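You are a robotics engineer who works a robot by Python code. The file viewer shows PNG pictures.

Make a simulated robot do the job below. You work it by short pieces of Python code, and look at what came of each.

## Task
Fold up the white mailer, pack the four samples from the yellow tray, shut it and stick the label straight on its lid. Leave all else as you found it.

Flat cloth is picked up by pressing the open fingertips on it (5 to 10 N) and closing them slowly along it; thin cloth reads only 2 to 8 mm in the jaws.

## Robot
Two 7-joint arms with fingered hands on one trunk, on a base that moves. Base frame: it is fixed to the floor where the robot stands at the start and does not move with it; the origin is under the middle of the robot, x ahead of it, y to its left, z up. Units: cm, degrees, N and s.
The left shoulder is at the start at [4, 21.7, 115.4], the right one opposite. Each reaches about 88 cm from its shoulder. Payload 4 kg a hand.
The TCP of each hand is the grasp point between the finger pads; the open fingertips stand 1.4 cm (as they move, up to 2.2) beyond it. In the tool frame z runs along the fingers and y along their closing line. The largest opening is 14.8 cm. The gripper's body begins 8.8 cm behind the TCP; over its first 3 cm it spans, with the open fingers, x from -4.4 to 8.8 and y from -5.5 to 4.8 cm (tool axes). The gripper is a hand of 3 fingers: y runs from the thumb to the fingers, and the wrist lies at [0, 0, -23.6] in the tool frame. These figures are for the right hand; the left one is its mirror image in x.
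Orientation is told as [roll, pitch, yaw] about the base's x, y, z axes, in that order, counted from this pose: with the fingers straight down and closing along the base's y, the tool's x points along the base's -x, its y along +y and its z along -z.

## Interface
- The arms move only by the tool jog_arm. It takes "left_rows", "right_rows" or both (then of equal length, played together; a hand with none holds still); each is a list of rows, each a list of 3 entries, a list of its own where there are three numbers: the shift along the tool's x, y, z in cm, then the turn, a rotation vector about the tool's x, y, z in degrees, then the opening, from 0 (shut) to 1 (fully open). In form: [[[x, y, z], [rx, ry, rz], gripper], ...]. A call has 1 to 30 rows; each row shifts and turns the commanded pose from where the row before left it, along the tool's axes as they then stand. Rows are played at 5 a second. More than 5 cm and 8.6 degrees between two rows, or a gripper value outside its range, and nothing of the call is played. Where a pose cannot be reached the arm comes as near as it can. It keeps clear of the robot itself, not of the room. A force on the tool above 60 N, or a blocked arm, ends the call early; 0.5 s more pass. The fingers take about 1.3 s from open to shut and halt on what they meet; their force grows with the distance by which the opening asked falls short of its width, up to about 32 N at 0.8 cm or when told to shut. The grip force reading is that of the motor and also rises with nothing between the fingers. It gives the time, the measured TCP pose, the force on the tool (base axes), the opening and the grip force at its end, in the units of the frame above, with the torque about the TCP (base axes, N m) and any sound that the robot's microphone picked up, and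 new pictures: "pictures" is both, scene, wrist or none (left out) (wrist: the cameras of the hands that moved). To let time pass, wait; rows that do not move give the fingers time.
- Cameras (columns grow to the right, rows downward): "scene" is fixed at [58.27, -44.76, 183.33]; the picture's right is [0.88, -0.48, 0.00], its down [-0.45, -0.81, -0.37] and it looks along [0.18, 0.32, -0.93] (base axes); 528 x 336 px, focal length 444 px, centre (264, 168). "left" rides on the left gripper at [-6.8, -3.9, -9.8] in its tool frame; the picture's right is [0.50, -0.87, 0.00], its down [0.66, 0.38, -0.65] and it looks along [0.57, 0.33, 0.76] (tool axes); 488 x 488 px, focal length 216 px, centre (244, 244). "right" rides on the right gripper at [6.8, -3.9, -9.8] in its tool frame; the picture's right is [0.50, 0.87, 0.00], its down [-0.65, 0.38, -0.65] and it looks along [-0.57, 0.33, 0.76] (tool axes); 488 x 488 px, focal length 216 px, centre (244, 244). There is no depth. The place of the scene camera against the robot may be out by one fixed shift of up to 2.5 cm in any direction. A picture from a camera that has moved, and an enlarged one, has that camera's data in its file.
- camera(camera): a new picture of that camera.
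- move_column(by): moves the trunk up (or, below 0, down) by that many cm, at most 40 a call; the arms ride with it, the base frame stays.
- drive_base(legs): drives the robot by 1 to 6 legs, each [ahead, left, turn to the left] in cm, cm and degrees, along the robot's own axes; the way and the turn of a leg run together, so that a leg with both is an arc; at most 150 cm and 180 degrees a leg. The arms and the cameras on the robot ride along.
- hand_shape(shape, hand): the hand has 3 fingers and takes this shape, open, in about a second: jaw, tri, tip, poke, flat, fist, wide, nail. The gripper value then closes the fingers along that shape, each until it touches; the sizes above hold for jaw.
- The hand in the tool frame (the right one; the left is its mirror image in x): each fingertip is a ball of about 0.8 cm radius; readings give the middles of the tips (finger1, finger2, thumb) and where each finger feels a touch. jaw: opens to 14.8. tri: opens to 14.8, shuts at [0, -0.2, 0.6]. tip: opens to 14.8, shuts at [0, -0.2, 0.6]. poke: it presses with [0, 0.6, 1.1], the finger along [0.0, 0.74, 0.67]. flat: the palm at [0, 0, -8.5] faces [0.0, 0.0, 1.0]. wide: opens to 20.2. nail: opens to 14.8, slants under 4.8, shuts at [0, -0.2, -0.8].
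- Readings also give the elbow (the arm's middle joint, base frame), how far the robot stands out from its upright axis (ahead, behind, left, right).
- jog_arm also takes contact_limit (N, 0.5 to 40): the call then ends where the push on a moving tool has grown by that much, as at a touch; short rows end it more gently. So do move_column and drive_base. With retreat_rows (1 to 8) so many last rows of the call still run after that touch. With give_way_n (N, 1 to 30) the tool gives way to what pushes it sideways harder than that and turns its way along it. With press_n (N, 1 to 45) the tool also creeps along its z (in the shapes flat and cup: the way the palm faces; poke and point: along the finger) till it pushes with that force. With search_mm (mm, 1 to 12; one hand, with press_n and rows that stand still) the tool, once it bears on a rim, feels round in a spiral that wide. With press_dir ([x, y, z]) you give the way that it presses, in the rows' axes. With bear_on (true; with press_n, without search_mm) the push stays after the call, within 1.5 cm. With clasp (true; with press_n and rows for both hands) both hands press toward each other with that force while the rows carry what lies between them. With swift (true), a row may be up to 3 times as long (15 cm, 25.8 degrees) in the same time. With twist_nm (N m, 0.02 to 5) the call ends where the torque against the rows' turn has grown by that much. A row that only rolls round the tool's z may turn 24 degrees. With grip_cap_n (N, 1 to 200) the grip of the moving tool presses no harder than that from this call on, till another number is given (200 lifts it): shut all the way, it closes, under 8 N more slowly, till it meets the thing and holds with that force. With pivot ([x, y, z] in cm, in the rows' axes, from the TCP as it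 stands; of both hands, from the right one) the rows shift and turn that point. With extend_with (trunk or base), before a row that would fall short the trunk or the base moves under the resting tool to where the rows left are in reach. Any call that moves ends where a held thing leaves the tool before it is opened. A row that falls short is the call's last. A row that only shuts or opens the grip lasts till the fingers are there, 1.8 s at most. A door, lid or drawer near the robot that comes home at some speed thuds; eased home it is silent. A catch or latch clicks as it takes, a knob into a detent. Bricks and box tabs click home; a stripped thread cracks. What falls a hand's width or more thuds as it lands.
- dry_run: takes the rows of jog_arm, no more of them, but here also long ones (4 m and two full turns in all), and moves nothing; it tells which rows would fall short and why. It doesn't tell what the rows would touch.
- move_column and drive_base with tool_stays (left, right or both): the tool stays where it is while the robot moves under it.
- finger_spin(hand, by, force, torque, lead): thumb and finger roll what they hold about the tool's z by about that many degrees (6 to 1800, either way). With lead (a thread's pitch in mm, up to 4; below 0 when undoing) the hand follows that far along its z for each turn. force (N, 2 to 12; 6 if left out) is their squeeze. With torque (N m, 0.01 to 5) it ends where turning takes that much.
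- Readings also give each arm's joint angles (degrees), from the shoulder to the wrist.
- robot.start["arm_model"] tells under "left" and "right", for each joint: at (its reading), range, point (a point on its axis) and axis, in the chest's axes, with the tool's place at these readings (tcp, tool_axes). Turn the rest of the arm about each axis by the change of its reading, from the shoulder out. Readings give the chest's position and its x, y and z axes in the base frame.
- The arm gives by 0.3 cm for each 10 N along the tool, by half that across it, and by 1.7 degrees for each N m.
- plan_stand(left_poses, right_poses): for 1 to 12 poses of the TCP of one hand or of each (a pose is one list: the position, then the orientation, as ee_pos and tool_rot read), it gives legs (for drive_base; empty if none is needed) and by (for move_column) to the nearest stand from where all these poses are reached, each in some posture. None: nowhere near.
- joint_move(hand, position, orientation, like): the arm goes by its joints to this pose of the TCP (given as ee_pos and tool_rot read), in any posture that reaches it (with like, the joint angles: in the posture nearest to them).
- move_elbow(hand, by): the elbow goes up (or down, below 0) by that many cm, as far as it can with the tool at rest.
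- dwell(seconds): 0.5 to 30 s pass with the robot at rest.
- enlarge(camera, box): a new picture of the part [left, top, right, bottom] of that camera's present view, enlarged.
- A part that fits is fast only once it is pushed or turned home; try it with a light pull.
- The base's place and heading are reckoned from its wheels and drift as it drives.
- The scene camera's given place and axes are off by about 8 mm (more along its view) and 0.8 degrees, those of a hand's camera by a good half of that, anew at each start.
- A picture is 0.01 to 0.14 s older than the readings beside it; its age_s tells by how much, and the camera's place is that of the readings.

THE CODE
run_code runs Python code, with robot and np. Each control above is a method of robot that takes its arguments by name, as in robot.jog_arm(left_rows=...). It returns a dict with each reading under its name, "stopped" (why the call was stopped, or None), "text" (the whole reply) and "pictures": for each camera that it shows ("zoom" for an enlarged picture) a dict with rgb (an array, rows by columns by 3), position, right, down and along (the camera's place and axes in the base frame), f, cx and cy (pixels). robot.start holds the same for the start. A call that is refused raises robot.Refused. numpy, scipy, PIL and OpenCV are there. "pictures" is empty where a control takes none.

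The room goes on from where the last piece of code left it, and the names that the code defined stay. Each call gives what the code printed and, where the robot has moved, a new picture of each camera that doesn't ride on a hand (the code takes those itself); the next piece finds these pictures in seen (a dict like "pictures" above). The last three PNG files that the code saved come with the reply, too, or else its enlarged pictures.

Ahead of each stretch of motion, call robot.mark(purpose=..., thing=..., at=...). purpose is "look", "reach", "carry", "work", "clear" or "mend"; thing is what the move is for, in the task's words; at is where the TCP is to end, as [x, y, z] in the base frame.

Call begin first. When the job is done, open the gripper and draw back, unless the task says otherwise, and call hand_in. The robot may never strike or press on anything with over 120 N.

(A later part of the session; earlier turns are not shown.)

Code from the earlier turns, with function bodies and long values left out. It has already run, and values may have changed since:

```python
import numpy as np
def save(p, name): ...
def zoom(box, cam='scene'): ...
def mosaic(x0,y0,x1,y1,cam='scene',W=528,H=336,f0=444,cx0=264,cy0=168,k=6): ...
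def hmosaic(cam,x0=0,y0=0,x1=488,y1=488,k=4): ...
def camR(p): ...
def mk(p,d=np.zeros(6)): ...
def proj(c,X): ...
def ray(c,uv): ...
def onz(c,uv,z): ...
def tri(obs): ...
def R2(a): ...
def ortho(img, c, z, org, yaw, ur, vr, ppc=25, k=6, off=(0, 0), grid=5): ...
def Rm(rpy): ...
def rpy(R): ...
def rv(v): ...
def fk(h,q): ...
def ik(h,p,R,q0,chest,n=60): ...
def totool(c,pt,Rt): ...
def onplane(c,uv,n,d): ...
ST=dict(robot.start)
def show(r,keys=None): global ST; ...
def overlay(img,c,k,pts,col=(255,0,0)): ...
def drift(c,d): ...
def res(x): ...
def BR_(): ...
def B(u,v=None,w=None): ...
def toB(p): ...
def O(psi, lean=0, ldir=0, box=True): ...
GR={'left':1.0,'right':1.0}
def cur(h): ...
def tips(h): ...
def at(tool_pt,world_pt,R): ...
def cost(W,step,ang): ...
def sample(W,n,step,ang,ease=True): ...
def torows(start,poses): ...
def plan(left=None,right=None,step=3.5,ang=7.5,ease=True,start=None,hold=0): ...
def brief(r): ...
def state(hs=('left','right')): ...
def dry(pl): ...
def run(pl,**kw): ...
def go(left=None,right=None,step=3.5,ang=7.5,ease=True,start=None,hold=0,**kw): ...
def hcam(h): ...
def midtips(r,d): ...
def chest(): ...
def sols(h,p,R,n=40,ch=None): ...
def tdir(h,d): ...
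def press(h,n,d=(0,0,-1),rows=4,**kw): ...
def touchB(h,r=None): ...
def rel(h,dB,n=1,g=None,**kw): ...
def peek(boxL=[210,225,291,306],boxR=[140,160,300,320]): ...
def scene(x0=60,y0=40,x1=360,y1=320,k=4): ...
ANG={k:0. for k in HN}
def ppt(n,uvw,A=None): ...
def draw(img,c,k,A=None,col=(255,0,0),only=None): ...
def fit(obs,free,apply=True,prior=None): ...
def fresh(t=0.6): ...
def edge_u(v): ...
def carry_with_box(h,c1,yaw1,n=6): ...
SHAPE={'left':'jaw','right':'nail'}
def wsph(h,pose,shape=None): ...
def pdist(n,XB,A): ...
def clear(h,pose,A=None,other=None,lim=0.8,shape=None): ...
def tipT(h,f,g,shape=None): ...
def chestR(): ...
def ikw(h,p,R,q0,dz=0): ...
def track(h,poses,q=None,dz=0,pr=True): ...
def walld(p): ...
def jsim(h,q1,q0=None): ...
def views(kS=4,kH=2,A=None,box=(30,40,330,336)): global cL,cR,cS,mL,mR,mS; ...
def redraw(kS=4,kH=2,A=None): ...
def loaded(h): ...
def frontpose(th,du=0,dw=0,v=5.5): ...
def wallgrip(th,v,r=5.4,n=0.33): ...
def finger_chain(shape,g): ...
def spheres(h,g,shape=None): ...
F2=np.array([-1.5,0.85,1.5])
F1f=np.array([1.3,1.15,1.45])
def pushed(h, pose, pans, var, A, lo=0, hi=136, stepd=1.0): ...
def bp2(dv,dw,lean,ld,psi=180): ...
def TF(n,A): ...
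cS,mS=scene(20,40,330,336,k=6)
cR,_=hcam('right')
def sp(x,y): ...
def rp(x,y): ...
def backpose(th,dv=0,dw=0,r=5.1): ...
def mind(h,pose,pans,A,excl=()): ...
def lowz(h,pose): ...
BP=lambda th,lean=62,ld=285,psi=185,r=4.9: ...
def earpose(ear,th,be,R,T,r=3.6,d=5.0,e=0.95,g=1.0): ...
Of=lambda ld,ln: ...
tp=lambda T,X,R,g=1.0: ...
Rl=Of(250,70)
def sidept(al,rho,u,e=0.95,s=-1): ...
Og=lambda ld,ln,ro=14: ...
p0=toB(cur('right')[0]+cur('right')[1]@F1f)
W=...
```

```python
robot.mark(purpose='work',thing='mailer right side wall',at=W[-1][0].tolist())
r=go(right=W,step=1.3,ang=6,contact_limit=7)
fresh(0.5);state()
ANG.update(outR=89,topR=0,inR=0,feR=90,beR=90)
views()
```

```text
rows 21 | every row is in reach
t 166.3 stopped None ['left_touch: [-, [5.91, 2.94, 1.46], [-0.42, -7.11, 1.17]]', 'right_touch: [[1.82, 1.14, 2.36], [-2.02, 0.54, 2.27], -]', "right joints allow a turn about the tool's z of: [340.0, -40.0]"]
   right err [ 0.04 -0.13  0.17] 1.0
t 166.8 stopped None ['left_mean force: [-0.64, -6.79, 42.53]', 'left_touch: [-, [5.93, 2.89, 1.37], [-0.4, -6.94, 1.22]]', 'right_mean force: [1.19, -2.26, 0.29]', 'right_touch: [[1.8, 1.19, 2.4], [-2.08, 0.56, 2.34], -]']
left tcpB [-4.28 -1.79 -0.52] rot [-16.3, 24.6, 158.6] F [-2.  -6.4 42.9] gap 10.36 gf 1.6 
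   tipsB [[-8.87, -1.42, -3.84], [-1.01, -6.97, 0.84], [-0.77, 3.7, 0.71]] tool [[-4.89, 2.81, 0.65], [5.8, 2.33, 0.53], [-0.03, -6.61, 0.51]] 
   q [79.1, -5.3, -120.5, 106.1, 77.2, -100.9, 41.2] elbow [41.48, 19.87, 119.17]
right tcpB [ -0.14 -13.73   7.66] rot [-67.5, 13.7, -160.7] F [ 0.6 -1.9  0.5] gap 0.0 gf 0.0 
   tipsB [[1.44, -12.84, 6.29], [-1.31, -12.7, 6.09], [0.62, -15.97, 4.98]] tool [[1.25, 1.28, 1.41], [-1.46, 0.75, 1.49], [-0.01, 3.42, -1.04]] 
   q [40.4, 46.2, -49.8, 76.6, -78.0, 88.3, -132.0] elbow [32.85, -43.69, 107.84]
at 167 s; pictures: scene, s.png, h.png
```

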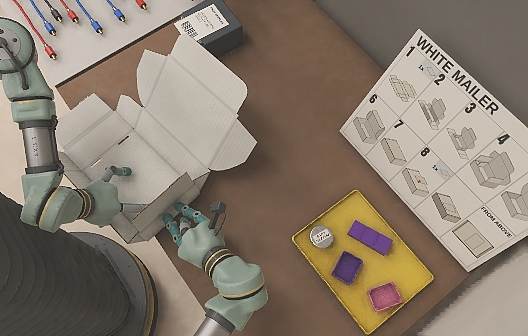

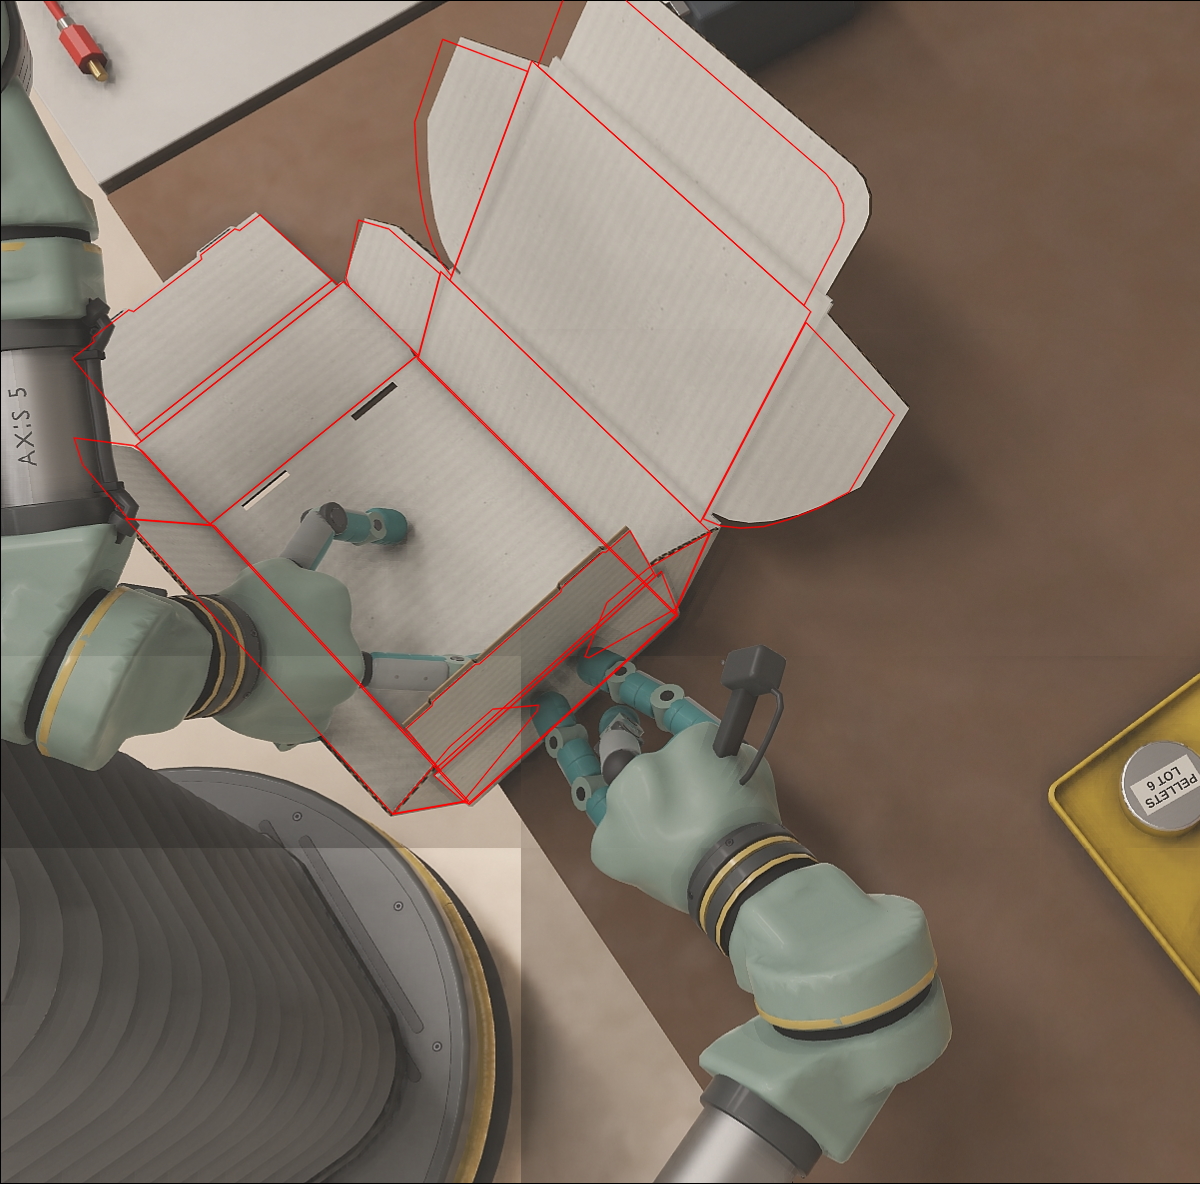

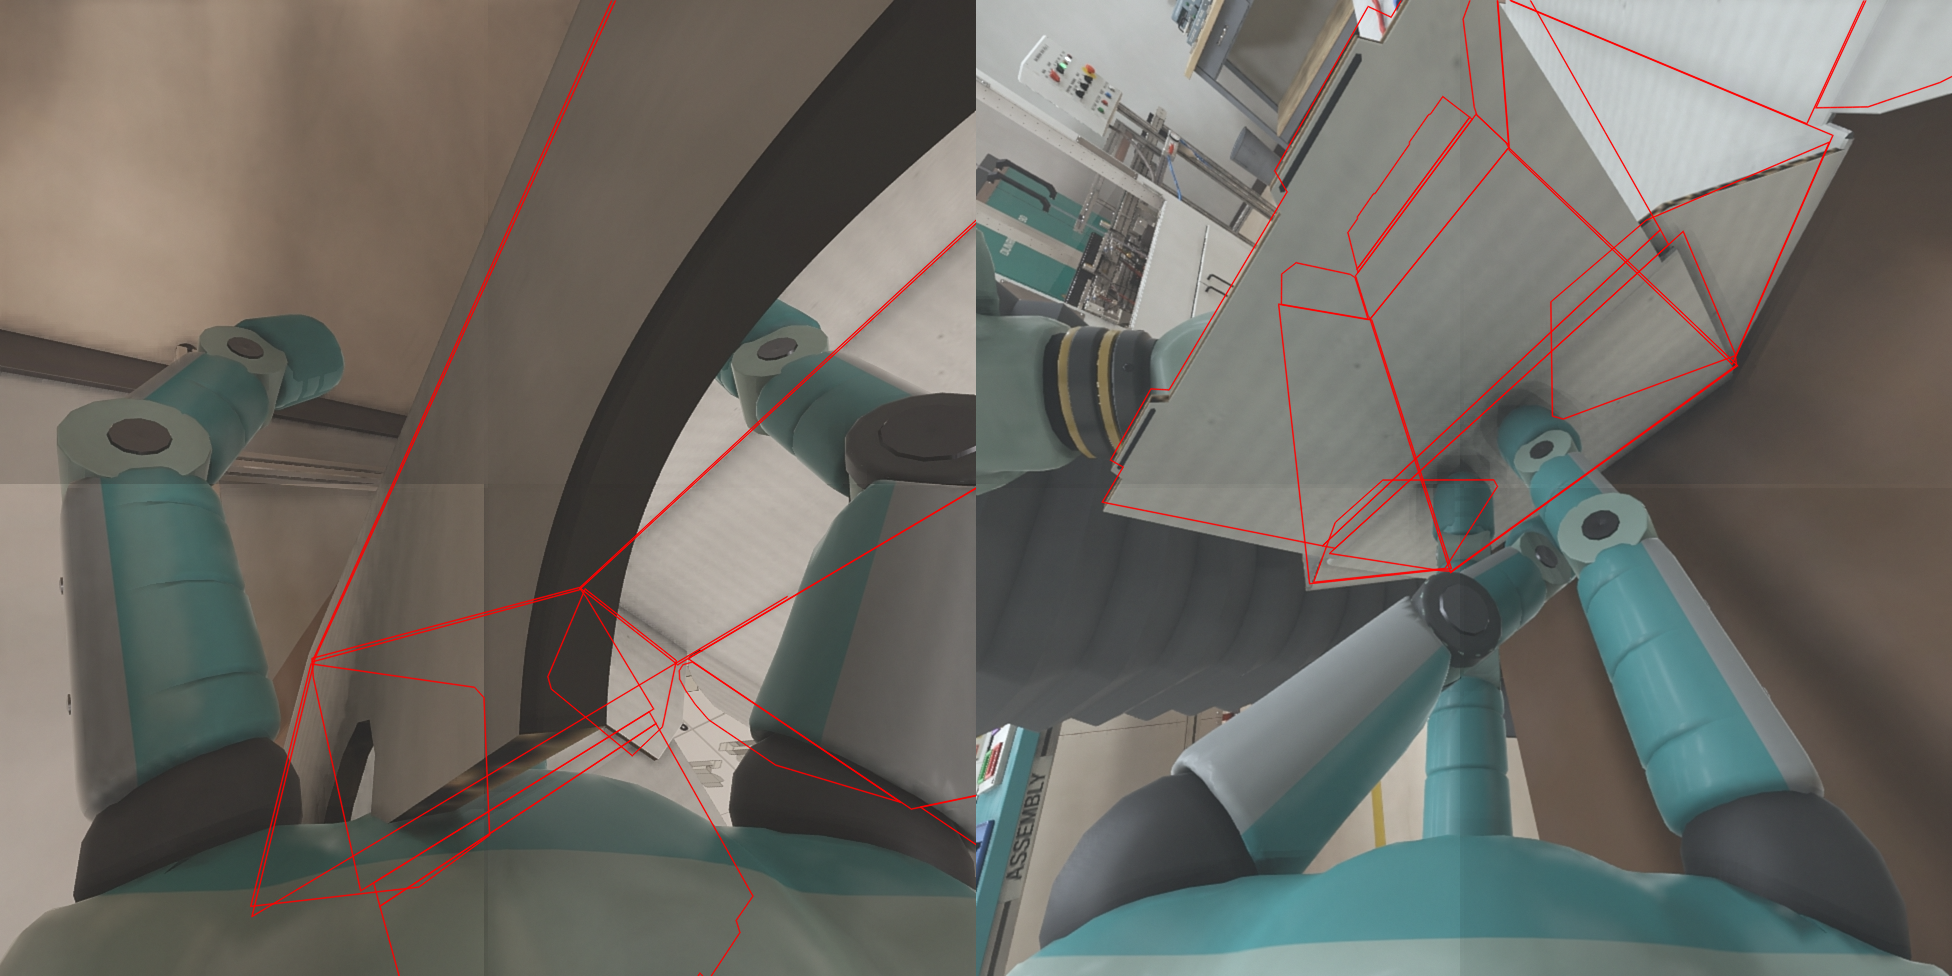

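```python
fit([('wingR',(26.73,-16.8),cS,(909,407),4),('lid',(29.57,-10.67),cS,(831,301),4),('lid',(29.57,10.67),cS,(556,58),4),('wingL',(26.73,16.8),cS,(461,38),4),('beL',(12.88,18.62),cS,(365,218),4),('back',(14.64,-11.5),cS,(719,527),4)],['back','lid','wingR'])
am=robot.start['arm_model']
for h in am: print(h,[j['range'] for j in am[h]['joints']] if 'joints' in am[h] else am[h])
print({k:v for k,v in ST.items() if 'chest' in k or 'trunk' in k or 'robot' in k or 'stand' in k})
```

```text
{'back': np.float64(52.09), 'lid': np.float64(-4.93), 'wingR': np.float64(-26.32)} res cm [0.08 0.22 0.09 0.13 0.04 0.08]
left {'at': [106.43, 36.92, -82.23, 112.13, -115.47, 125.92, -56.43], 'range': [[-66.0, 170.0], [-23.0, 147.0], [-147.0, 147.0], [2.0, 144.0], [-164.0, 164.0], [-164.0, 164.0], [-172.0, 172.0]], 'point': [[3.48, 14.64, 0.1], [3.48, 21.66, 0.1], [11.87, 28.24, 2.61], [33.04, 41.22, 9.38], [37.59, 33.46, 12.07], [41.44, 15.32, 15.69], [41.48, 15.32, 10.19]], 'axis': [[0.0, -1.0, 0.0], [-0.2871, 0.0, 0.9579], [-0.7658, -0.6007, -0.2295], [0.3623, -0.1081, -0.9258], [-0.2036, 0.9601, -0.1918], [0.4743, 0.7221, 0.5035], [-0.0078, 0.0005, 1.0]], 'slides': [False, False, False, False, False, False, False], 'tcp': [41.62, 15.31, -7.88], 'tool_axes': [[-1.0, -0.0009, -0.0078], [-0.0009, 1.0, -0.0005], [0.0078, -0.0005, -1.0]]}
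right {'at': [94.91, 37.51, -76.5, 116.28, -125.61, 129.14, 123.98], 'range': [[-66.0, 170.0], [-23.0, 147.0], [-147.0, 147.0], [2.0, 144.0], [-164.0, 164.0], [-164.0, 164.0], [-172.0, 172.0]], 'point': [[3.48, -14.64, 0.1], [3.48, -21.65, 0.1], [12.13, -28.32, 0.88], [34.04, -41.57, 3.57], [38.35, -33.64, 6.14], [41.37, -15.49, 10.38], [41.42, -15.48, 4.88]], 'axis': [[0.0, -1.0, 0.0], [0.0901, 0.0, -0.9959], [0.7901, -0.6089, 0.0715], [-0.2292, -0.1852, 0.9556], [0.16, 0.9612, 0.2247], [-0.4803, 0.7181, -0.5037], [0.0078, 0.0004, -1.0]], 'slides': [False, False, False, False, False, False, False], 'tcp': [41.56, -15.48, -13.18], 'tool_axes': [[-1.0, -0.0004, -0.0078], [-0.0004, 1.0, 0.0004], [0.0078, 0.0004, -1.0]]}
{'trunk travel left (down, up)': [-44.1, 6.4], 'robot x, y, heading': [4.49, -0.78, 7.6], 'stands out': [56.3, 27.6, 27.6, 54.4], 'chest position': [4.59, -1.15, 127.06], 'chest axes': [[0.9917, 0.1288, -0.0006], [-0.1288, 0.9917, 0.0029], [0.001, -0.0028, 1.0]]}
at 167 s; pictures: none, as the robot has not moved
```

```python
def chk(pl,Af=None,lim=0.5,ignore=(),tr=True):
    n=max(len(pl[h][1]) for h in pl);q={h:np.array(ST[h+'_joint angles'],float) for h in pl}
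    for i in range(n):
        A=Af(i/(n-1)) if callable(Af) else Af;o=[]
        for h in pl:
            oh='left' if h=='right' else 'right';P=pl[h][1][i];Q=pl[oh][1][i] if oh in pl else cur(oh)
            s=', '.join(x for x in clear(h,P,A,Q,lim=lim).split(', ') if x and not any(k in x for k in ignore))
            if tr:
                q[h],e,pts=ikw(h,P[0],P[1],q[h],0)
                if e>0.3 or walld(pts[3])<10:s+=' IK e%.1f wall%.0f %s'%(e,walld(pts[3]),q[h].round().astype(int))
            if s:o.append(h[0].upper()+' '+str(toB(P[0]).round(1))+' '+s)
        if o:print(i,' | '.join(o))
    print({h:q[h].round().astype(int) for h in q})
def touchpose(h,pan,uv,A,R,g,T=(0,0,0.58),pans=None,pen=0.0,side=-1,shape=None):
    A=dict(ANG,**A);Rp,t=TF(pan,A);nrm=BR_()@Rp[:,2]*side;X0=B(ppt(pan,uv,A));T=np.array(T,float)
    for e in np.arange(7,-1,-0.04):
        P=(at(T,X0+nrm*e,R),R,g);X,r,N=wsph(h,P,shape);XB=toB(X)
        if min((pdist(n,XB,A)[0]-r).min() for n in (pans or [pan]))<=-pen:return P
    return P
WR=[tp(F1f,sidept(al,rho,1.0),Og(267,ln,ro)) for al,rho,ln,ro in [(80,7.5,68,14),(70,10,67,13),(60,12.3,65,12),(52,14.3,62,10),(49,16.5,58,7)]]+[(B(-1,-21.0,19.0),O(180,48,268),1.0)]
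ALs=[90,80,70,60,52,48,48]
for P,al in zip(WR,ALs[1:]):print(toB(P[0]).round(1),clear('right',P,dict(outR=al,feR=80,beR=80),cur('left')))
print('open:',clear('right',WR[-1],dict(outR=48,feR=75,beR=70),cur('left'),shape='jaw',lim=2))
q=track('right',WR)
gh=0.57;Rh=O(180,26,266);Th=(tipT('right','f1',gh,'jaw')+tipT('right','f2',gh,'jaw'))/2
for w in (6,0.8):
    P=tp(Th,(-0.8,-5.2,w),Rh,gh)
    print(w,toB(P[0]).round(1),[toB(P[0]+P[1]@tipT('right',f,gh,'jaw')).round(1) for f in('f1','f2','th')])
    print(clear('right',P,dict(outR=48,feR=75,beR=70),shape='jaw',lim=1.5));print(clear('right',P,dict(outR=48,feR=84,beR=84,back=84,front=84),shape='jaw',lim=1.5))
    q=track('right',[P],q)
```

```text
[ -0.6 -14.9   8.4] f2t~feR 0.7o, f2t~outR 0.0o, f1t~topR 0.0o, f1t~inR 0.0o
[ -0.6 -16.9  10.3] f1t~inR 0.0o
[ -0.6 -19.5  11.5] f1t~inR -0.0o
[ -0.5 -22.   12.1] f1t~inR 0.0o
[ -0.5 -23.9  13.3] 
[ -1. -21.  19.] 
open: 
[  40   48  -49   78  -77   89 -131] err 0.0 elbow [ 33 -45 108] wall 18
[  43   50  -49   78  -78   92 -130] err 0.0 elbow [ 33 -46 110] wall 17
[  45   52  -50   76  -79   95 -131] err 0.0 elbow [ 33 -47 111] wall 16
[  48   54  -52   74  -81   98 -130] err 0.0 elbow [ 33 -48 113] wall 16
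[  52   56  -53   74  -84  100 -126] err 0.0 elbow [ 34 -48 114] wall 15
[  60   58  -54   90  -91   99 -103] err 0.0 elbow [ 34 -49 117] wall 14
6 [-0.8 -3.2  7.6] [array([ 3.5, -5.2,  6.1]), array([-5.1, -5.2,  5.9]), array([-0.9,  1.5,  9.3])]


[  61   37  -71  107 -125   89  -61] err 0.0 elbow [ 41 -38 113] wall 24
0.8 [-0.8 -3.2  2.4] [array([ 3.5, -5.2,  0.9]), array([-5.1, -5.2,  0.7]), array([-0.9,  1.5,  4.1])]
f22~base -0.2i, f22~table 0.0
f22~base -0.2i, f20~front 0.9i, f22~table 0.0
[  56   36  -72  103 -127   84  -63] err 0.0 elbow [ 40 -37 110] wall 25
at 167 s; pictures: none, as the robot has not moved
```

```python
Rh=O(180,26,270);PH=tp(Th,(-0.8,-5.2,0.8),Rh,gh)
pL,RL,_=cur('left');zL=RL[:,2]
OL=lambda ld,ln,ro=0:O(ld+150+ro,ln,ld)
gc=0.03
AR=dict(outR=48,feR=72,beR=66,back=56,front=72)
seq=[('beL',56,-4,5.4,68,62,3.8),('beL',66,12,5.4,70,62,3.8),('beL',72,30,5.4,74,61,3.6),('beL',68,55,5.2,80,60,3.4),('beL',62,80,5.0,88,60,3.2),('beL',58,100,5.0,94,60,3.2),('beL',56,115,5.0,98,60,3.2)]
WB=[];AB=[]
for e,th,be,d,ld,ln,r_ in seq:
    A=dict(AR,back=th,beL=be);WB.append(touchpose('left',e,(7.65+r_,11.5+d),A,OL(ld,ln),gc));AB.append(A)
WX=[(pL-zL*5+[0,0,0.5],RL,0.7),(pL-zL*11+[0,0,2.5],RL,0.7),(B(-3,8,14.5),O(180,28,130),0.45),(B(6,20,11.5),O(208,50,80),0.15),(B(11.5,22,6),OL(68,61),gc),(B(13.6,19.5,3.2),OL(68,62),gc)]
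for P in WX:print(toB(P[0]).round(1),clear('left',P,AR))
for P,A in zip(WB,AB):print(toB(P[0]).round(1),A['back'],A['beL'],clear('left',P,A))
q=track('left',WX+WB)
```

```text
[-6.7 -1.7  4.3] 
[-9.6 -1.5 11.6] 
[-3.   8.  14.5] 
[ 6.  20.  11.5] 
[11.5 22.   6. ] 
[13.6 19.5  3.2] 
[12.5 17.2  1.6] 56 -4 f11~beL -0.0o, f21~table 0.1
[10.1 17.7  3.3] 66 12 f11~beL -0.0o
[ 7.7 17.5  4. ] 72 30 f12~beL -0.0o
[ 5.9 16.3  4.6] 68 55 f12~beL -0.0o
[ 5.  14.3  5.2] 62 80 f12~beL -0.0o
[ 4.9 12.5  5.6] 58 100 f12~beL -0.0o
[ 5.2 11.   5.7] 56 115 f12~beL -0.0o
[  86   -7 -118  114   86 -106   49] err 0.0 elbow [ 42  19 123] wall 80
[  96   -9 -112  123   99 -110   56] err 0.0 elbow [ 42  17 130] wall 78
[ 85  32 -97 135  81 -88  53] err 0.0 elbow [ 35  42 124] wall 104
[ 68  56 -84  95 142 -63 -17] err 0.0 elbow [ 23  52 119] wall 115
[  57   36  -65   48  162 -106  -11] err 0.0 elbow [ 30  44 111] wall 106
[  60   23  -61   22  162 -117  -16] err 0.0 elbow [ 34  37 111] wall 99
[  57   24  -62   29  159 -109  -17] err 0.0 elbow [ 34  37 109] wall 99
[ 52  34 -61  53 155 -96 -12] err 0.0 elbow [ 29  42 109] wall 105
[ 48  41 -61  70 149 -83  -8] err 0.0 elbow [ 25  46 109] wall 109
[ 45  45 -61  83 140 -69  -3] err 0.0 elbow [ 23  47 109] wall 111
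[ 42  48 -62  94 129 -54   4] err 0.0 elbow [ 21  48 108] wall 112
[ 43  49 -64 100 118 -43  13] err 0.0 elbow [ 21  49 109] wall 113
[ 44  48 -67 102 108 -37  22] err 0.0 elbow [ 21  48 109] wall 112
at 167 s; pictures: none, as the robot has not moved
```

```python
seq=[('beL',56,-5,5.2,80,58,4.8),('beL',72,8,5.2,80,58,4.4),('beL',76,26,5.3,82,58,3.9),('beL',70,53,5.2,86,58,3.5),('beL',63,80,5.0,90,58,3.2),('beL',58,100,5.0,94,58,3.2),('beL',55,115,5.0,98,58,3.2)]
WB=[];AB=[]
for e,th,be,d,ld,ln,r_ in seq:
    A=dict(AR,back=th,beL=be);WB.append(touchpose('left',e,(7.65+r_,11.5+d),A,OL(ld,ln),gc));AB.append(A)
WX=[(pL-zL*5+[0,0,0.5],RL,0.7),(pL-zL*10.5+[0,0,2.5],RL,0.7),(B(-3,9,14.5),O(180,28,130),0.45),(B(5,20.5,11.5),O(212,48,92),0.15),(B(11,22,6.5),OL(82,57),gc),(B(14.2,20.2,3.3),OL(80,58),gc)]
for P in WX:print(toB(P[0]).round(1),clear('left',P,AR))
for P,A in zip(WB,AB):print(toB(P[0]).round(1),A['back'],A['beL'],clear('left',P,A))
q=track('left',WX+WB)
AR2=dict(AR,beL=58)
WF=[(B(4.5,17.5,5.0),OL(98,58),gc),(B(-4,21.2,4.2),OL(102,58),gc),(B(-10,21.2,3.6),OL(106,58),gc)];AF=[AR2]*3
for e,th,be,d,ld,ln,r_ in [('feL',72,-6,5.3,108,58,4.0),('feL',82,8,5.3,108,58,3.9),('feL',84,28,5.3,106,58,3.7),('feL',80,54,5.2,102,58,3.5),('feL',75,80,5.0,96,58,3.4),('feL',72,100,5.0,92,58,3.4),('feL',70,115,5.0,90,58,3.4)]:
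    A=dict(AR2,front=th,feL=be);WF.append(touchpose('left',e,(-7.65-r_,11.5+d),A,OL(ld,ln),gc));AF.append(A)
for P,A in zip(WF,AF):print(toB(P[0]).round(1),A['front'],A.get('feL'),clear('left',P,A))
q=track('left',WF,q)
pl=plan(left=WX+WB+WF,step=8,ang=14);dry(pl)
```

```text
[-6.7 -1.7  4.3] 
[-9.4 -1.6 11.1] 
[-3.   9.  14.5] 
[ 5.  20.5 11.5] 
[11.  22.   6.5] 
[14.2 20.2  3.3] 
[13.  16.9  2.5] 56 -5 th1~beL -0.0o
[10.4 17.4  4. ] 72 8 th1~beL -0.0o
[ 7.8 17.4  4.2] 76 26 f12~beL -0.0o
[ 5.9 16.4  4.6] 70 53 f12~beL -0.0o
[ 4.9 14.3  5.2] 63 80 f12~beL -0.0o
[ 4.9 12.5  5.7] 58 100 f12~beL -0.0o
[ 5.3 11.   5.7] 55 115 f12~beL -0.0o
[  86   -7 -118  114   86 -106   49] err 0.0 elbow [ 42  19 123] wall 80
[  95   -9 -112  122   98 -109   56] err 0.0 elbow [ 42  17 129] wall 78
[ 86  34 -97 136  80 -87  52] err 0.0 elbow [ 35  43 124] wall 105
[ 68  61 -86 107 125 -48 -10] err 0.0 elbow [ 20  54 120] wall 118
[ 63  49 -84  72 159 -69 -15] err 0.0 elbow [ 25  49 115] wall 113
[ 60  38 -79  53 162 -81 -18] err 0.0 elbow [ 29  45 112] wall 107
[ 59  38 -80  58 158 -74 -18] err 0.0 elbow [ 29  44 112] wall 107
[ 59  43 -81  70 155 -68 -15] err 0.0 elbow [ 27  47 113] wall 110
[ 57  48 -82  80 151 -60 -14] err 0.0 elbow [ 25  49 113] wall 112
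[ 57  51 -83  90 145 -48 -10] err 0.0 elbow [ 23  50 113] wall 113
[ 58  52 -87  97 137 -38  -4] err 0.0 elbow [ 23  50 114] wall 114
[ 61  51 -91 101 128 -28   3] err 0.0 elbow [ 24  50 115] wall 113
[ 65  50 -98 103 119 -19  11] err 0.0 elbow [ 25  50 116] wall 113
[ 4.5 17.5  5. ] 72 None f12~beL 0.4o
[-4.  21.2  4.2] 72 None 
[-10.   21.2   3.6] 72 None 
[-11.9  17.    3.1] 72 -6 f21~feL -0.0o
[-9.4 17.5  3.9] 82 8 f22~feL -0.0o
[-6.9 17.3  4. ] 84 28 f12~feL -0.0o
[-5.1 16.3  4.2] 80 54 f12~feL -0.0o
[-4.1 14.3  4.7] 75 80 f12~feL -0.0o
[-3.8 12.5  5. ] 72 100 f12~feL -0.0o
[-4.  11.1  5.1] 70 115 f12~feL -0.0o
[ 56  58 -88 103 131 -27  -2] err 0.0 elbow [ 20  52 115] wall 116
[ 53  69 -96 119 117 -11   0] err 0.0 elbow [ 14  55 117] wall 120
[  70   69 -129  130  119   15  -18] err 0.0 elbow [ 15  56 120] wall 120
[  71   58 -137  134  125   34  -32] err 0.0 elbow [ 21  53 118] wall 117
[  75   60 -136  132  127   29  -27] err 0.0 elbow [ 21  53 120] wall 117
[  77   59 -133  128  127   20  -21] err 0.0 elbow [ 21  53 120] wall 117
[  77   58 -128  123  127   11  -15] err 0.0 elbow [ 22  53 120] wall 117
[  75   56 -121  119  128    0  -10] err 0.0 elbow [ 23  52 120] wall 116
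[  74   53 -118  116  129   -5   -9] err 0.0 elbow [ 25  51 119] wall 115
[  75   51 -118  116  130   -6   -9] err 0.0 elbow [ 26  50 119] wall 114
rows 20 | every row is in reach
at 167 s; pictures: scene
```

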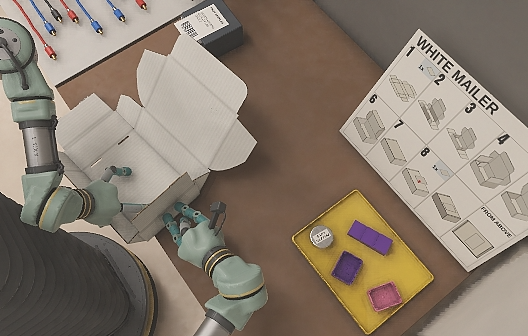

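```python
robot.mark(purpose='clear',thing='mailer right side wall',at=WR[-1][0].tolist())
r=go(right=WR,step=2.2,ang=6)
r=robot.hand_shape(shape='jaw',hand='right');brief(r);SHAPE['right']='jaw';GR['right']=1.0
state()
ANG.update(outR=48,feR=72,beR=66,back=56)
views()
```

```text
rows 10 | every row is in reach
t 169.7 stopped None ['left_touch: [-, [5.84, 2.86, 1.36], [-0.43, -6.97, 1.18]]', "right joints allow a turn about the tool's z of: [270.0, -60.0]"]
   right err [0.08 0.06 0.06] 0.3
t 170.6 stopped None ['left_touch: [-, [5.89, 2.88, 1.38], [-0.39, -7.05, 1.15]]']
left tcpB [-4.28 -1.78 -0.52] rot [-16.3, 24.6, 158.6] F [-2.2 -5.7 42.4] gap 10.38 gf 2.3 
   tipsB [[-8.87, -1.4, -3.84], [-1.01, -6.96, 0.84], [-0.78, 3.71, 0.71]] tool [[-4.89, 2.81, 0.65], [5.8, 2.33, 0.53], [-0.03, -6.61, 0.51]] 
   q [79.1, -5.3, -120.5, 106.1, 77.2, -101.0, 41.2] elbow [41.48, 19.87, 119.17]
right tcpB [ -0.92 -20.93  19.05] rot [-47.8, 1.6, -164.3] F [0.6 0.4 0.3] gap 14.79 gf 0.0 
   tipsB [[5.98, -23.15, 15.86], [-7.66, -22.94, 15.49], [-0.99, -15.05, 24.37]] tool [[6.83, 3.95, 0.69], [-6.81, 3.91, 0.72], [0.01, -7.88, 0.78]] 
   q [59.6, 57.9, -54.2, 89.7, -91.4, 99.3, -103.4] elbow [34.64, -48.82, 117.86]
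at 171 s; pictures: scene, s.png, h.png
```

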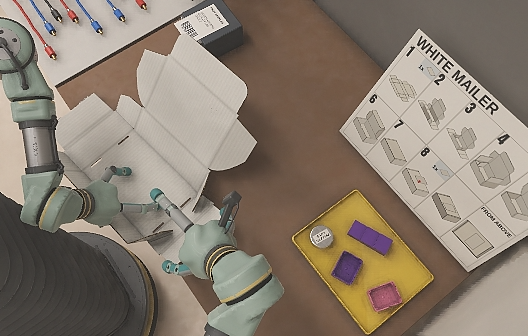

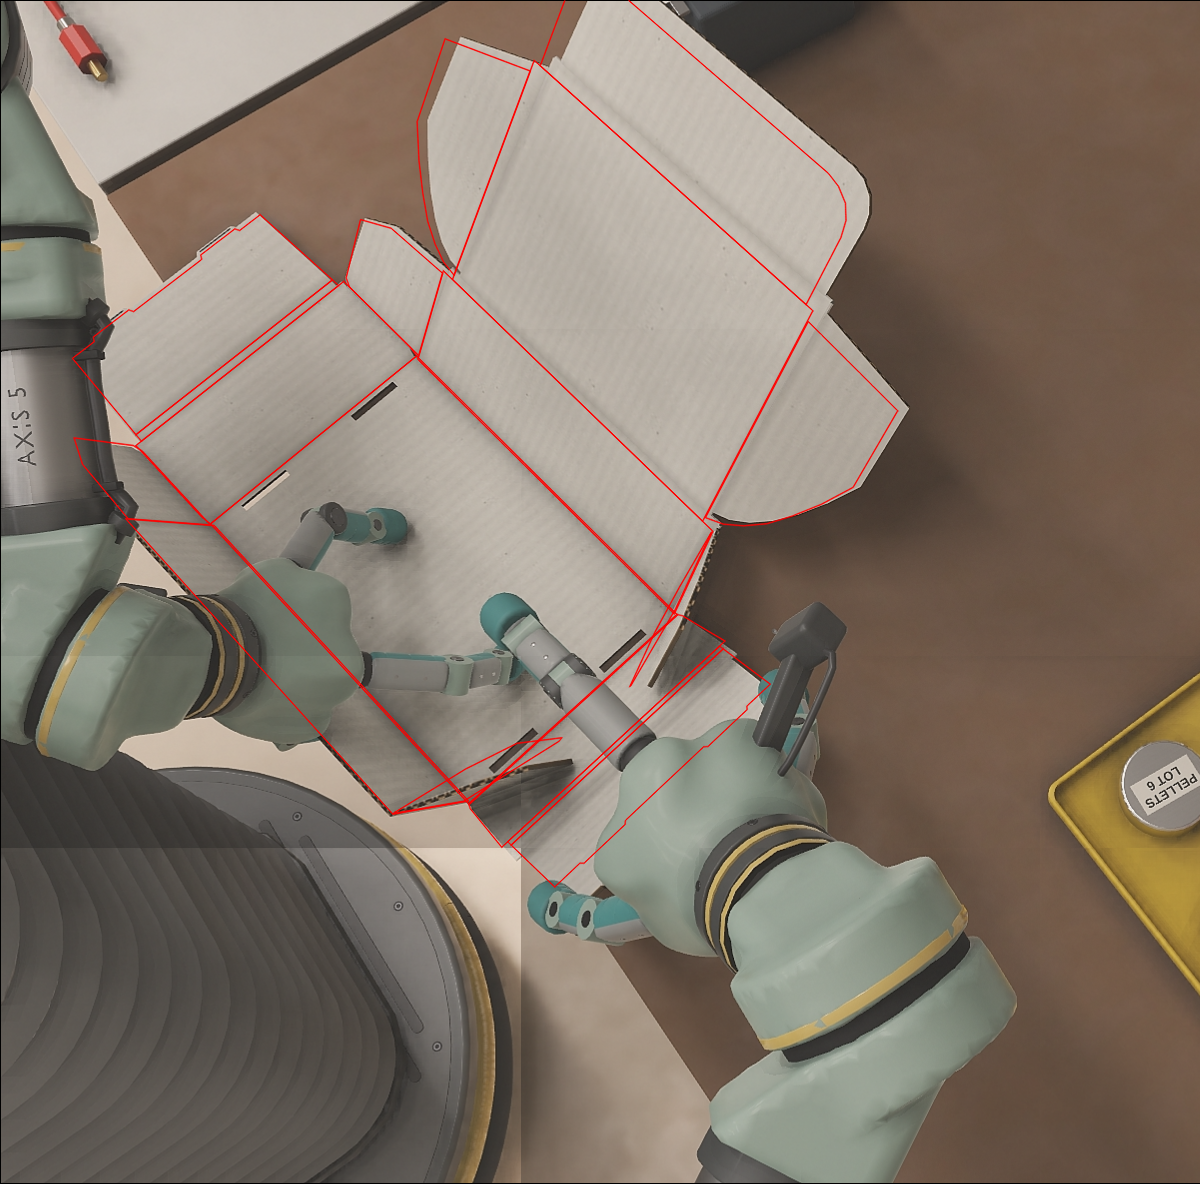

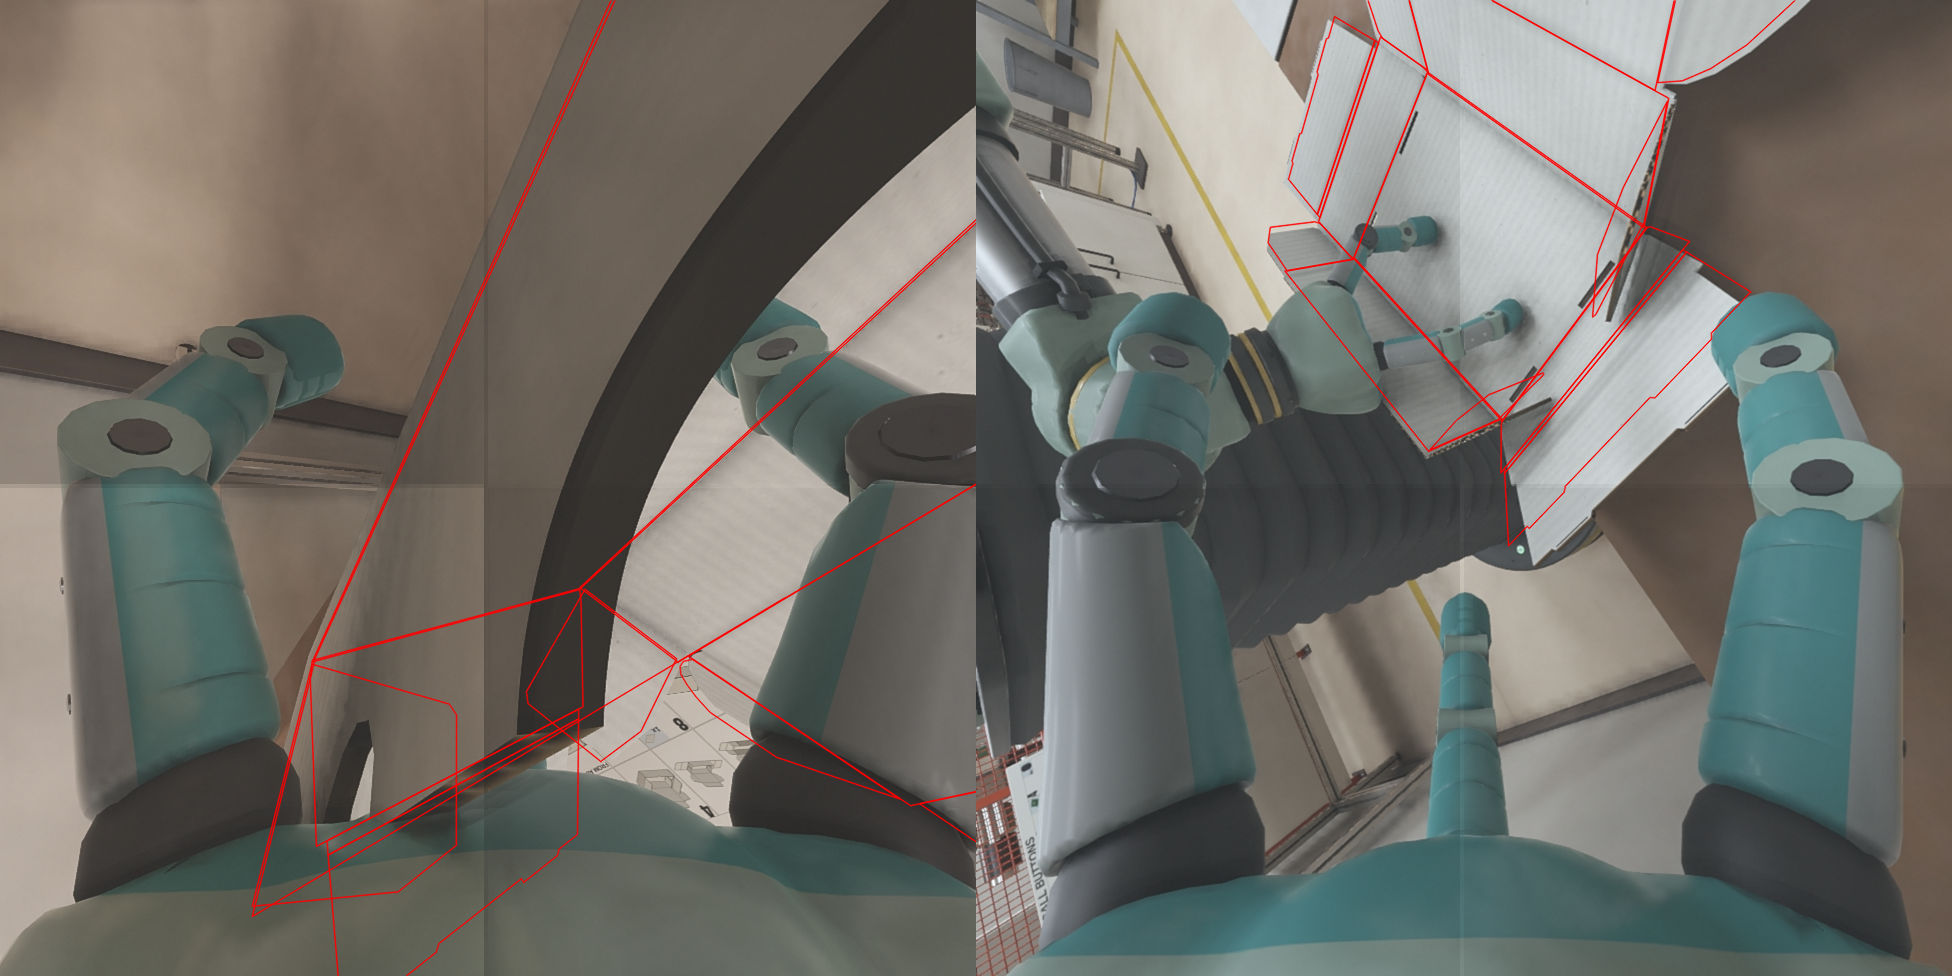

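```python
fit([('outR',(-7.75,-18.87),cS,(515,859),4),('inR',(-7.03,-26.33),cR,(1533-976,565),2),('feR',(-8.32,-18.62),cS,(571,762),4),('beR',(8.32,-18.62),cS,(652,685),4),('back',(14.64,-11.5),cS,(719,527),4),('lid',(29.57,-10.67),cS,(831,301),4)],['outR','feR','beR','back'])
AR=dict(back=52,front=68)
WRh=[(B(-0.8,-10,17.5),O(180,32,270),0.75),tp(Th,(-0.8,-5.2,9),Rh,gh),tp(Th,(-0.8,-5.2,1.6),Rh,gh)]
WX=[(pL-zL*5+[0,0,0.5],RL,0.7),(pL-zL*10.5+[0,0,2.5],RL,0.7),(B(-3,9,14.5),O(180,28,130),0.45),(B(5,20.5,11.5),O(212,48,92),0.15),(B(11.5,22.5,6.5),OL(82,57),gc),(B(14.6,21.0,3.2),OL(80,58),gc)]
pl=plan(left=WX,right=WRh,start=loaded('left'),step=3.5,ang=7.5)
chk(pl,AR,lim=0.8);dry(pl)
```

```text
{'outR': np.float64(41.08), 'feR': np.float64(60.77), 'beR': np.float64(57.91), 'back': np.float64(51.49)} res cm [0.16 0.39 0.03 0.2  0.06 0.22]
0 L [-4.5 -1.7 -0.7] f22~base -0.7i, wrist-12~front -0.6i, f22~table -0.5
23 R [-0.8 -3.2  3.2] f22~base 0.7i
{'left': array([ 60,  38, -77,  50, 162, -84, -18]), 'right': array([  56,   35,  -71,  102, -126,   87,  -65])}
rows 24 | every row is in reach
at 171 s; pictures: scene
```

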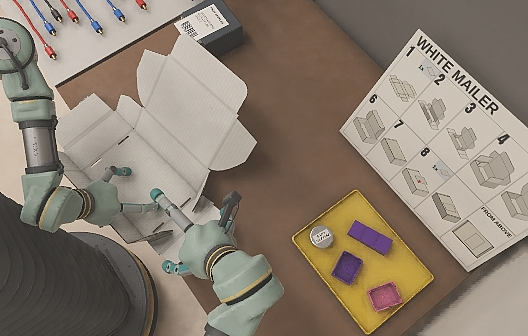

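```python
robot.mark(purpose='reach',thing='mailer base and left back ear',at=WX[-1][0].tolist())
r=run(pl)
robot.mark(purpose='work',thing='mailer base (hold it down)',at=PH[0].tolist())
r=press('right',38,rows=5,bear_on=True)
state()
views()
```

```text
t 171.9 stopped stopped in row 5 (left hand): the held thing left the tool; the commanded pose is now the measured one ["left joints allow a turn about the tool's z of: [220.0, -130.0]", "right joints allow a turn about the tool's z of: [270.0, -70.0]", 'stopped in row 5 (left hand): the held thing left the tool; the commanded pose is now the measured one']
   left err [-21.05 -22.29  -0.73] 113.8
   right err [ -0.03 -15.55  15.69] 19.2
t 174.1 stopped None ['left_mean force: [-0.21, 0.01, -0.15]', 'right_mean force: [0.22, 0.07, -0.08]', "right joints allow a turn about the tool's z of: [270.0, -70.0]"]
left tcpB [-6.45 -1.29  2.39] rot [-14.6, 24.0, 159.5] F [ 0.6  1.  -1. ] gap 10.26 gf 0.1 
   tipsB [[-11.38, -0.92, -0.94], [-3.89, -6.67, 3.31], [-3.17, 3.66, 3.14]] tool [[-5.16, 2.92, 0.64], [5.2, 3.01, 0.57], [-0.01, -5.94, 0.7]] 
   q [83.7, -6.1, -119.6, 113.2, 82.5, -103.4, 47.8] elbow [42.21, 19.45, 121.43]
right tcpB [ -0.89 -18.73  15.58] rot [-45.2, 1.3, -164.3] F [-0.2  0.3  0. ] gap 8.6 gf 0.0 
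   tipsB [[3.54, -20.12, 13.5], [-5.2, -20.0, 13.3], [-0.91, -14.68, 18.73]] tool [[4.4, 2.5, 0.59], [-4.35, 2.48, 0.6], [0.0, -5.08, 0.65]] 
   q [56.9, 56.5, -55.3, 93.6, -94.1, 94.2, -98.3] elbow [34.34, -47.96, 116.35]
at 174 s; pictures: scene, s.png, h.png
```

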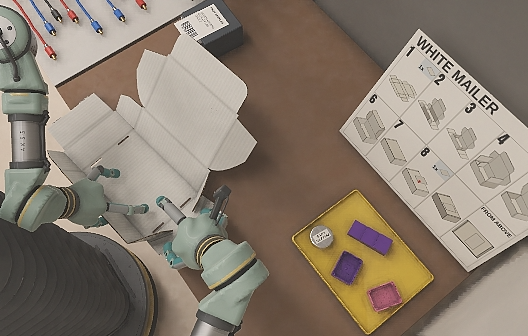

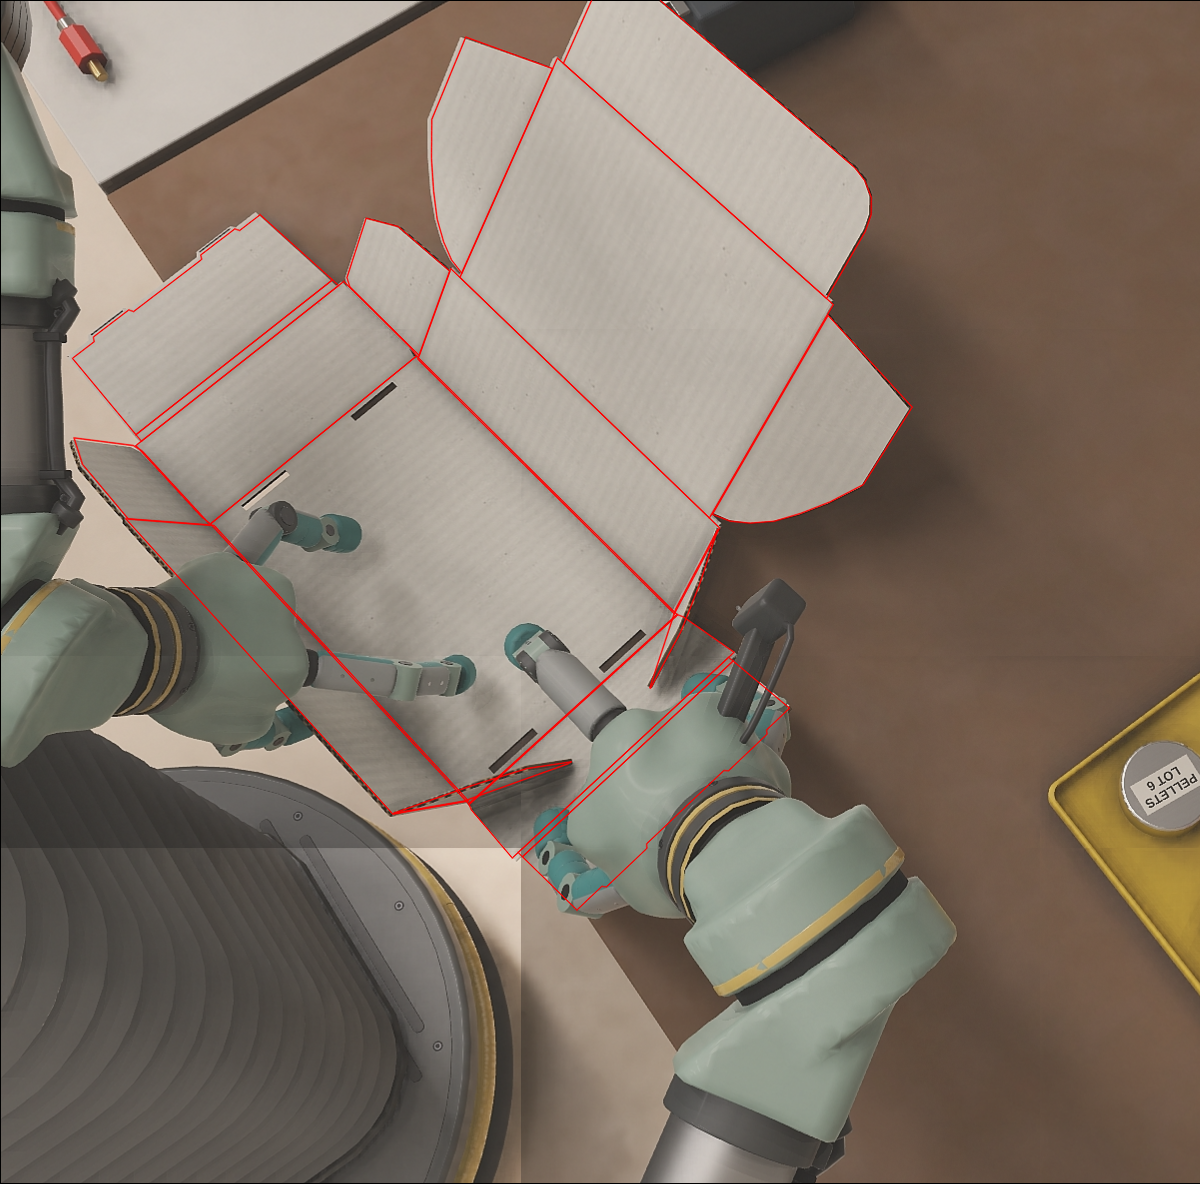

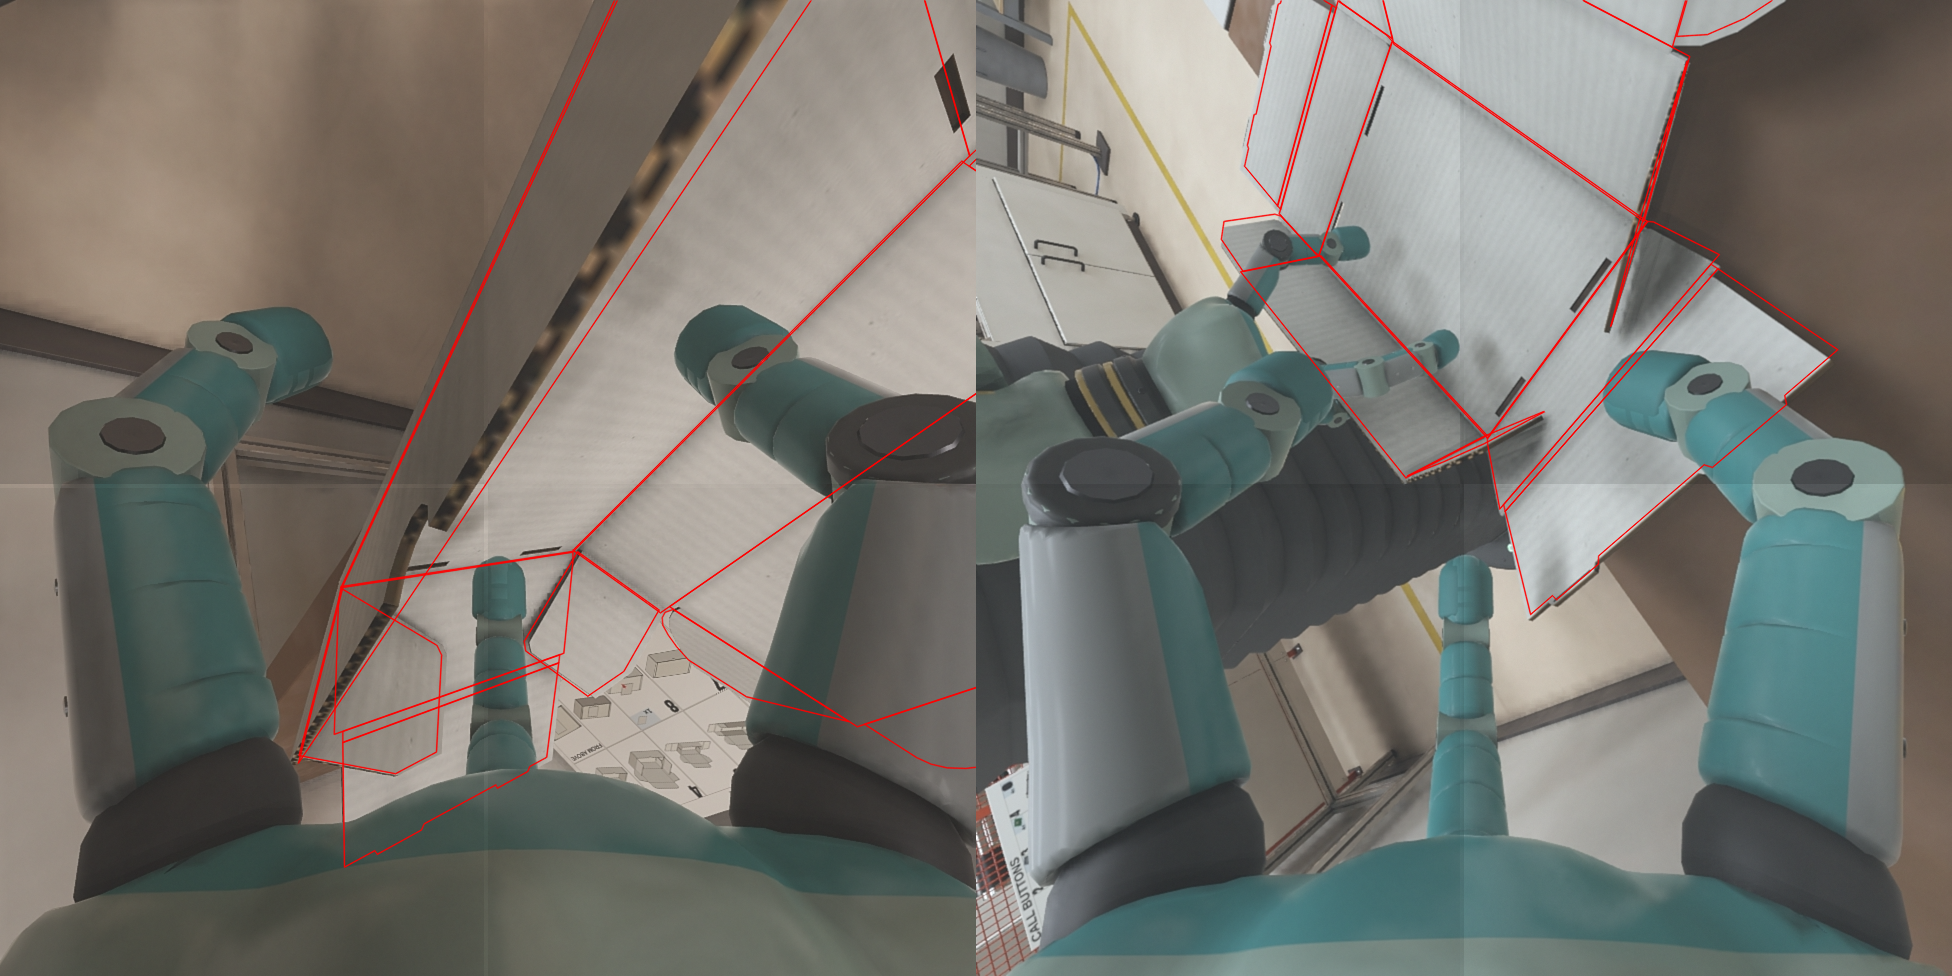

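```python
ANG['front']=64;GR['right']=gh;GR['left']=0.7
AR=dict(back=52,front=64)
WRh=[tp(Th,(-0.8,-8.5,13),O(180,32,270),gh),tp(Th,(-0.8,-5.2,8),Rh,gh),tp(Th,(-0.8,-5.2,1.6),Rh,gh)]
pl=plan(left=WX[1:],right=WRh,step=3.5,ang=7.5)
chk(pl,AR,lim=0.8)
assert dry(pl)
robot.mark(purpose='reach',thing='mailer base and left back ear',at=WX[-1][0].tolist())
r=run(pl)
assert not r['stopped']
robot.mark(purpose='work',thing='mailer base (hold it down)',at=PH[0].tolist())
r=press('right',38,rows=5,bear_on=True)
state()
views()
```

```text
21 R [-0.8 -3.2  3.2] f22~base 0.7i
{'left': array([ 60,  38, -78,  51, 162, -83, -18]), 'right': array([  57,   36,  -71,  102, -126,   87,  -65])}
rows 22 | every row is in reach
t 180.0 stopped None ["left joints allow a turn about the tool's z of: [180.0, -190.0]", "right joints allow a turn about the tool's z of: [260.0, -120.0]"]
   left err [0.06 0.07 0.02] 0.2
   right err [-0.2   0.16  0.26] 0.0
t 181.7 stopped None ['left_mean force: [-0.02, -0.11, 0.27]', 'right_mean force: [0.19, -3.96, 17.47]', 'right_touch: [[3.98, 2.5, 1.46], [-4.47, 2.48, 1.41], -]', "right joints allow a turn about the tool's z of: [260.0, -110.0]"]
left tcpB [14.62 20.94  3.4 ] rot [38.9, -47.1, -131.1] F [0.3 0.9 1.3] gap 0.37 gf 0.1 
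   tipsB [[14.39, 19.92, 3.98], [15.43, 20.62, 2.79], [13.75, 20.9, 2.69]] tool [[-0.93, 0.48, 0.58], [0.8, 0.52, 0.48], [0.01, -0.99, 0.54]] 
   q [54.7, 36.9, -64.4, 51.3, 152.4, -87.3, -12.4] elbow [28.57, 44.36, 110.7]
right tcpB [-0.71 -3.49  2.25] rot [-25.1, 0.2, -163.7] F [-3.1 -7.3 34.3] gap 8.29 gf 0.0 
   tipsB [[3.54, -5.08, 0.9], [-5.33, -5.16, 0.9], [-0.71, 1.39, 3.82]] tool [[4.25, 2.02, 0.57], [-4.62, 2.09, 0.5], [0.0, -5.08, 0.65]] 
   q [56.0, 35.6, -72.4, 101.4, -126.5, 85.5, -64.9] elbow [39.84, -37.03, 110.33]
at 182 s; pictures: scene, s.png, h.png
```

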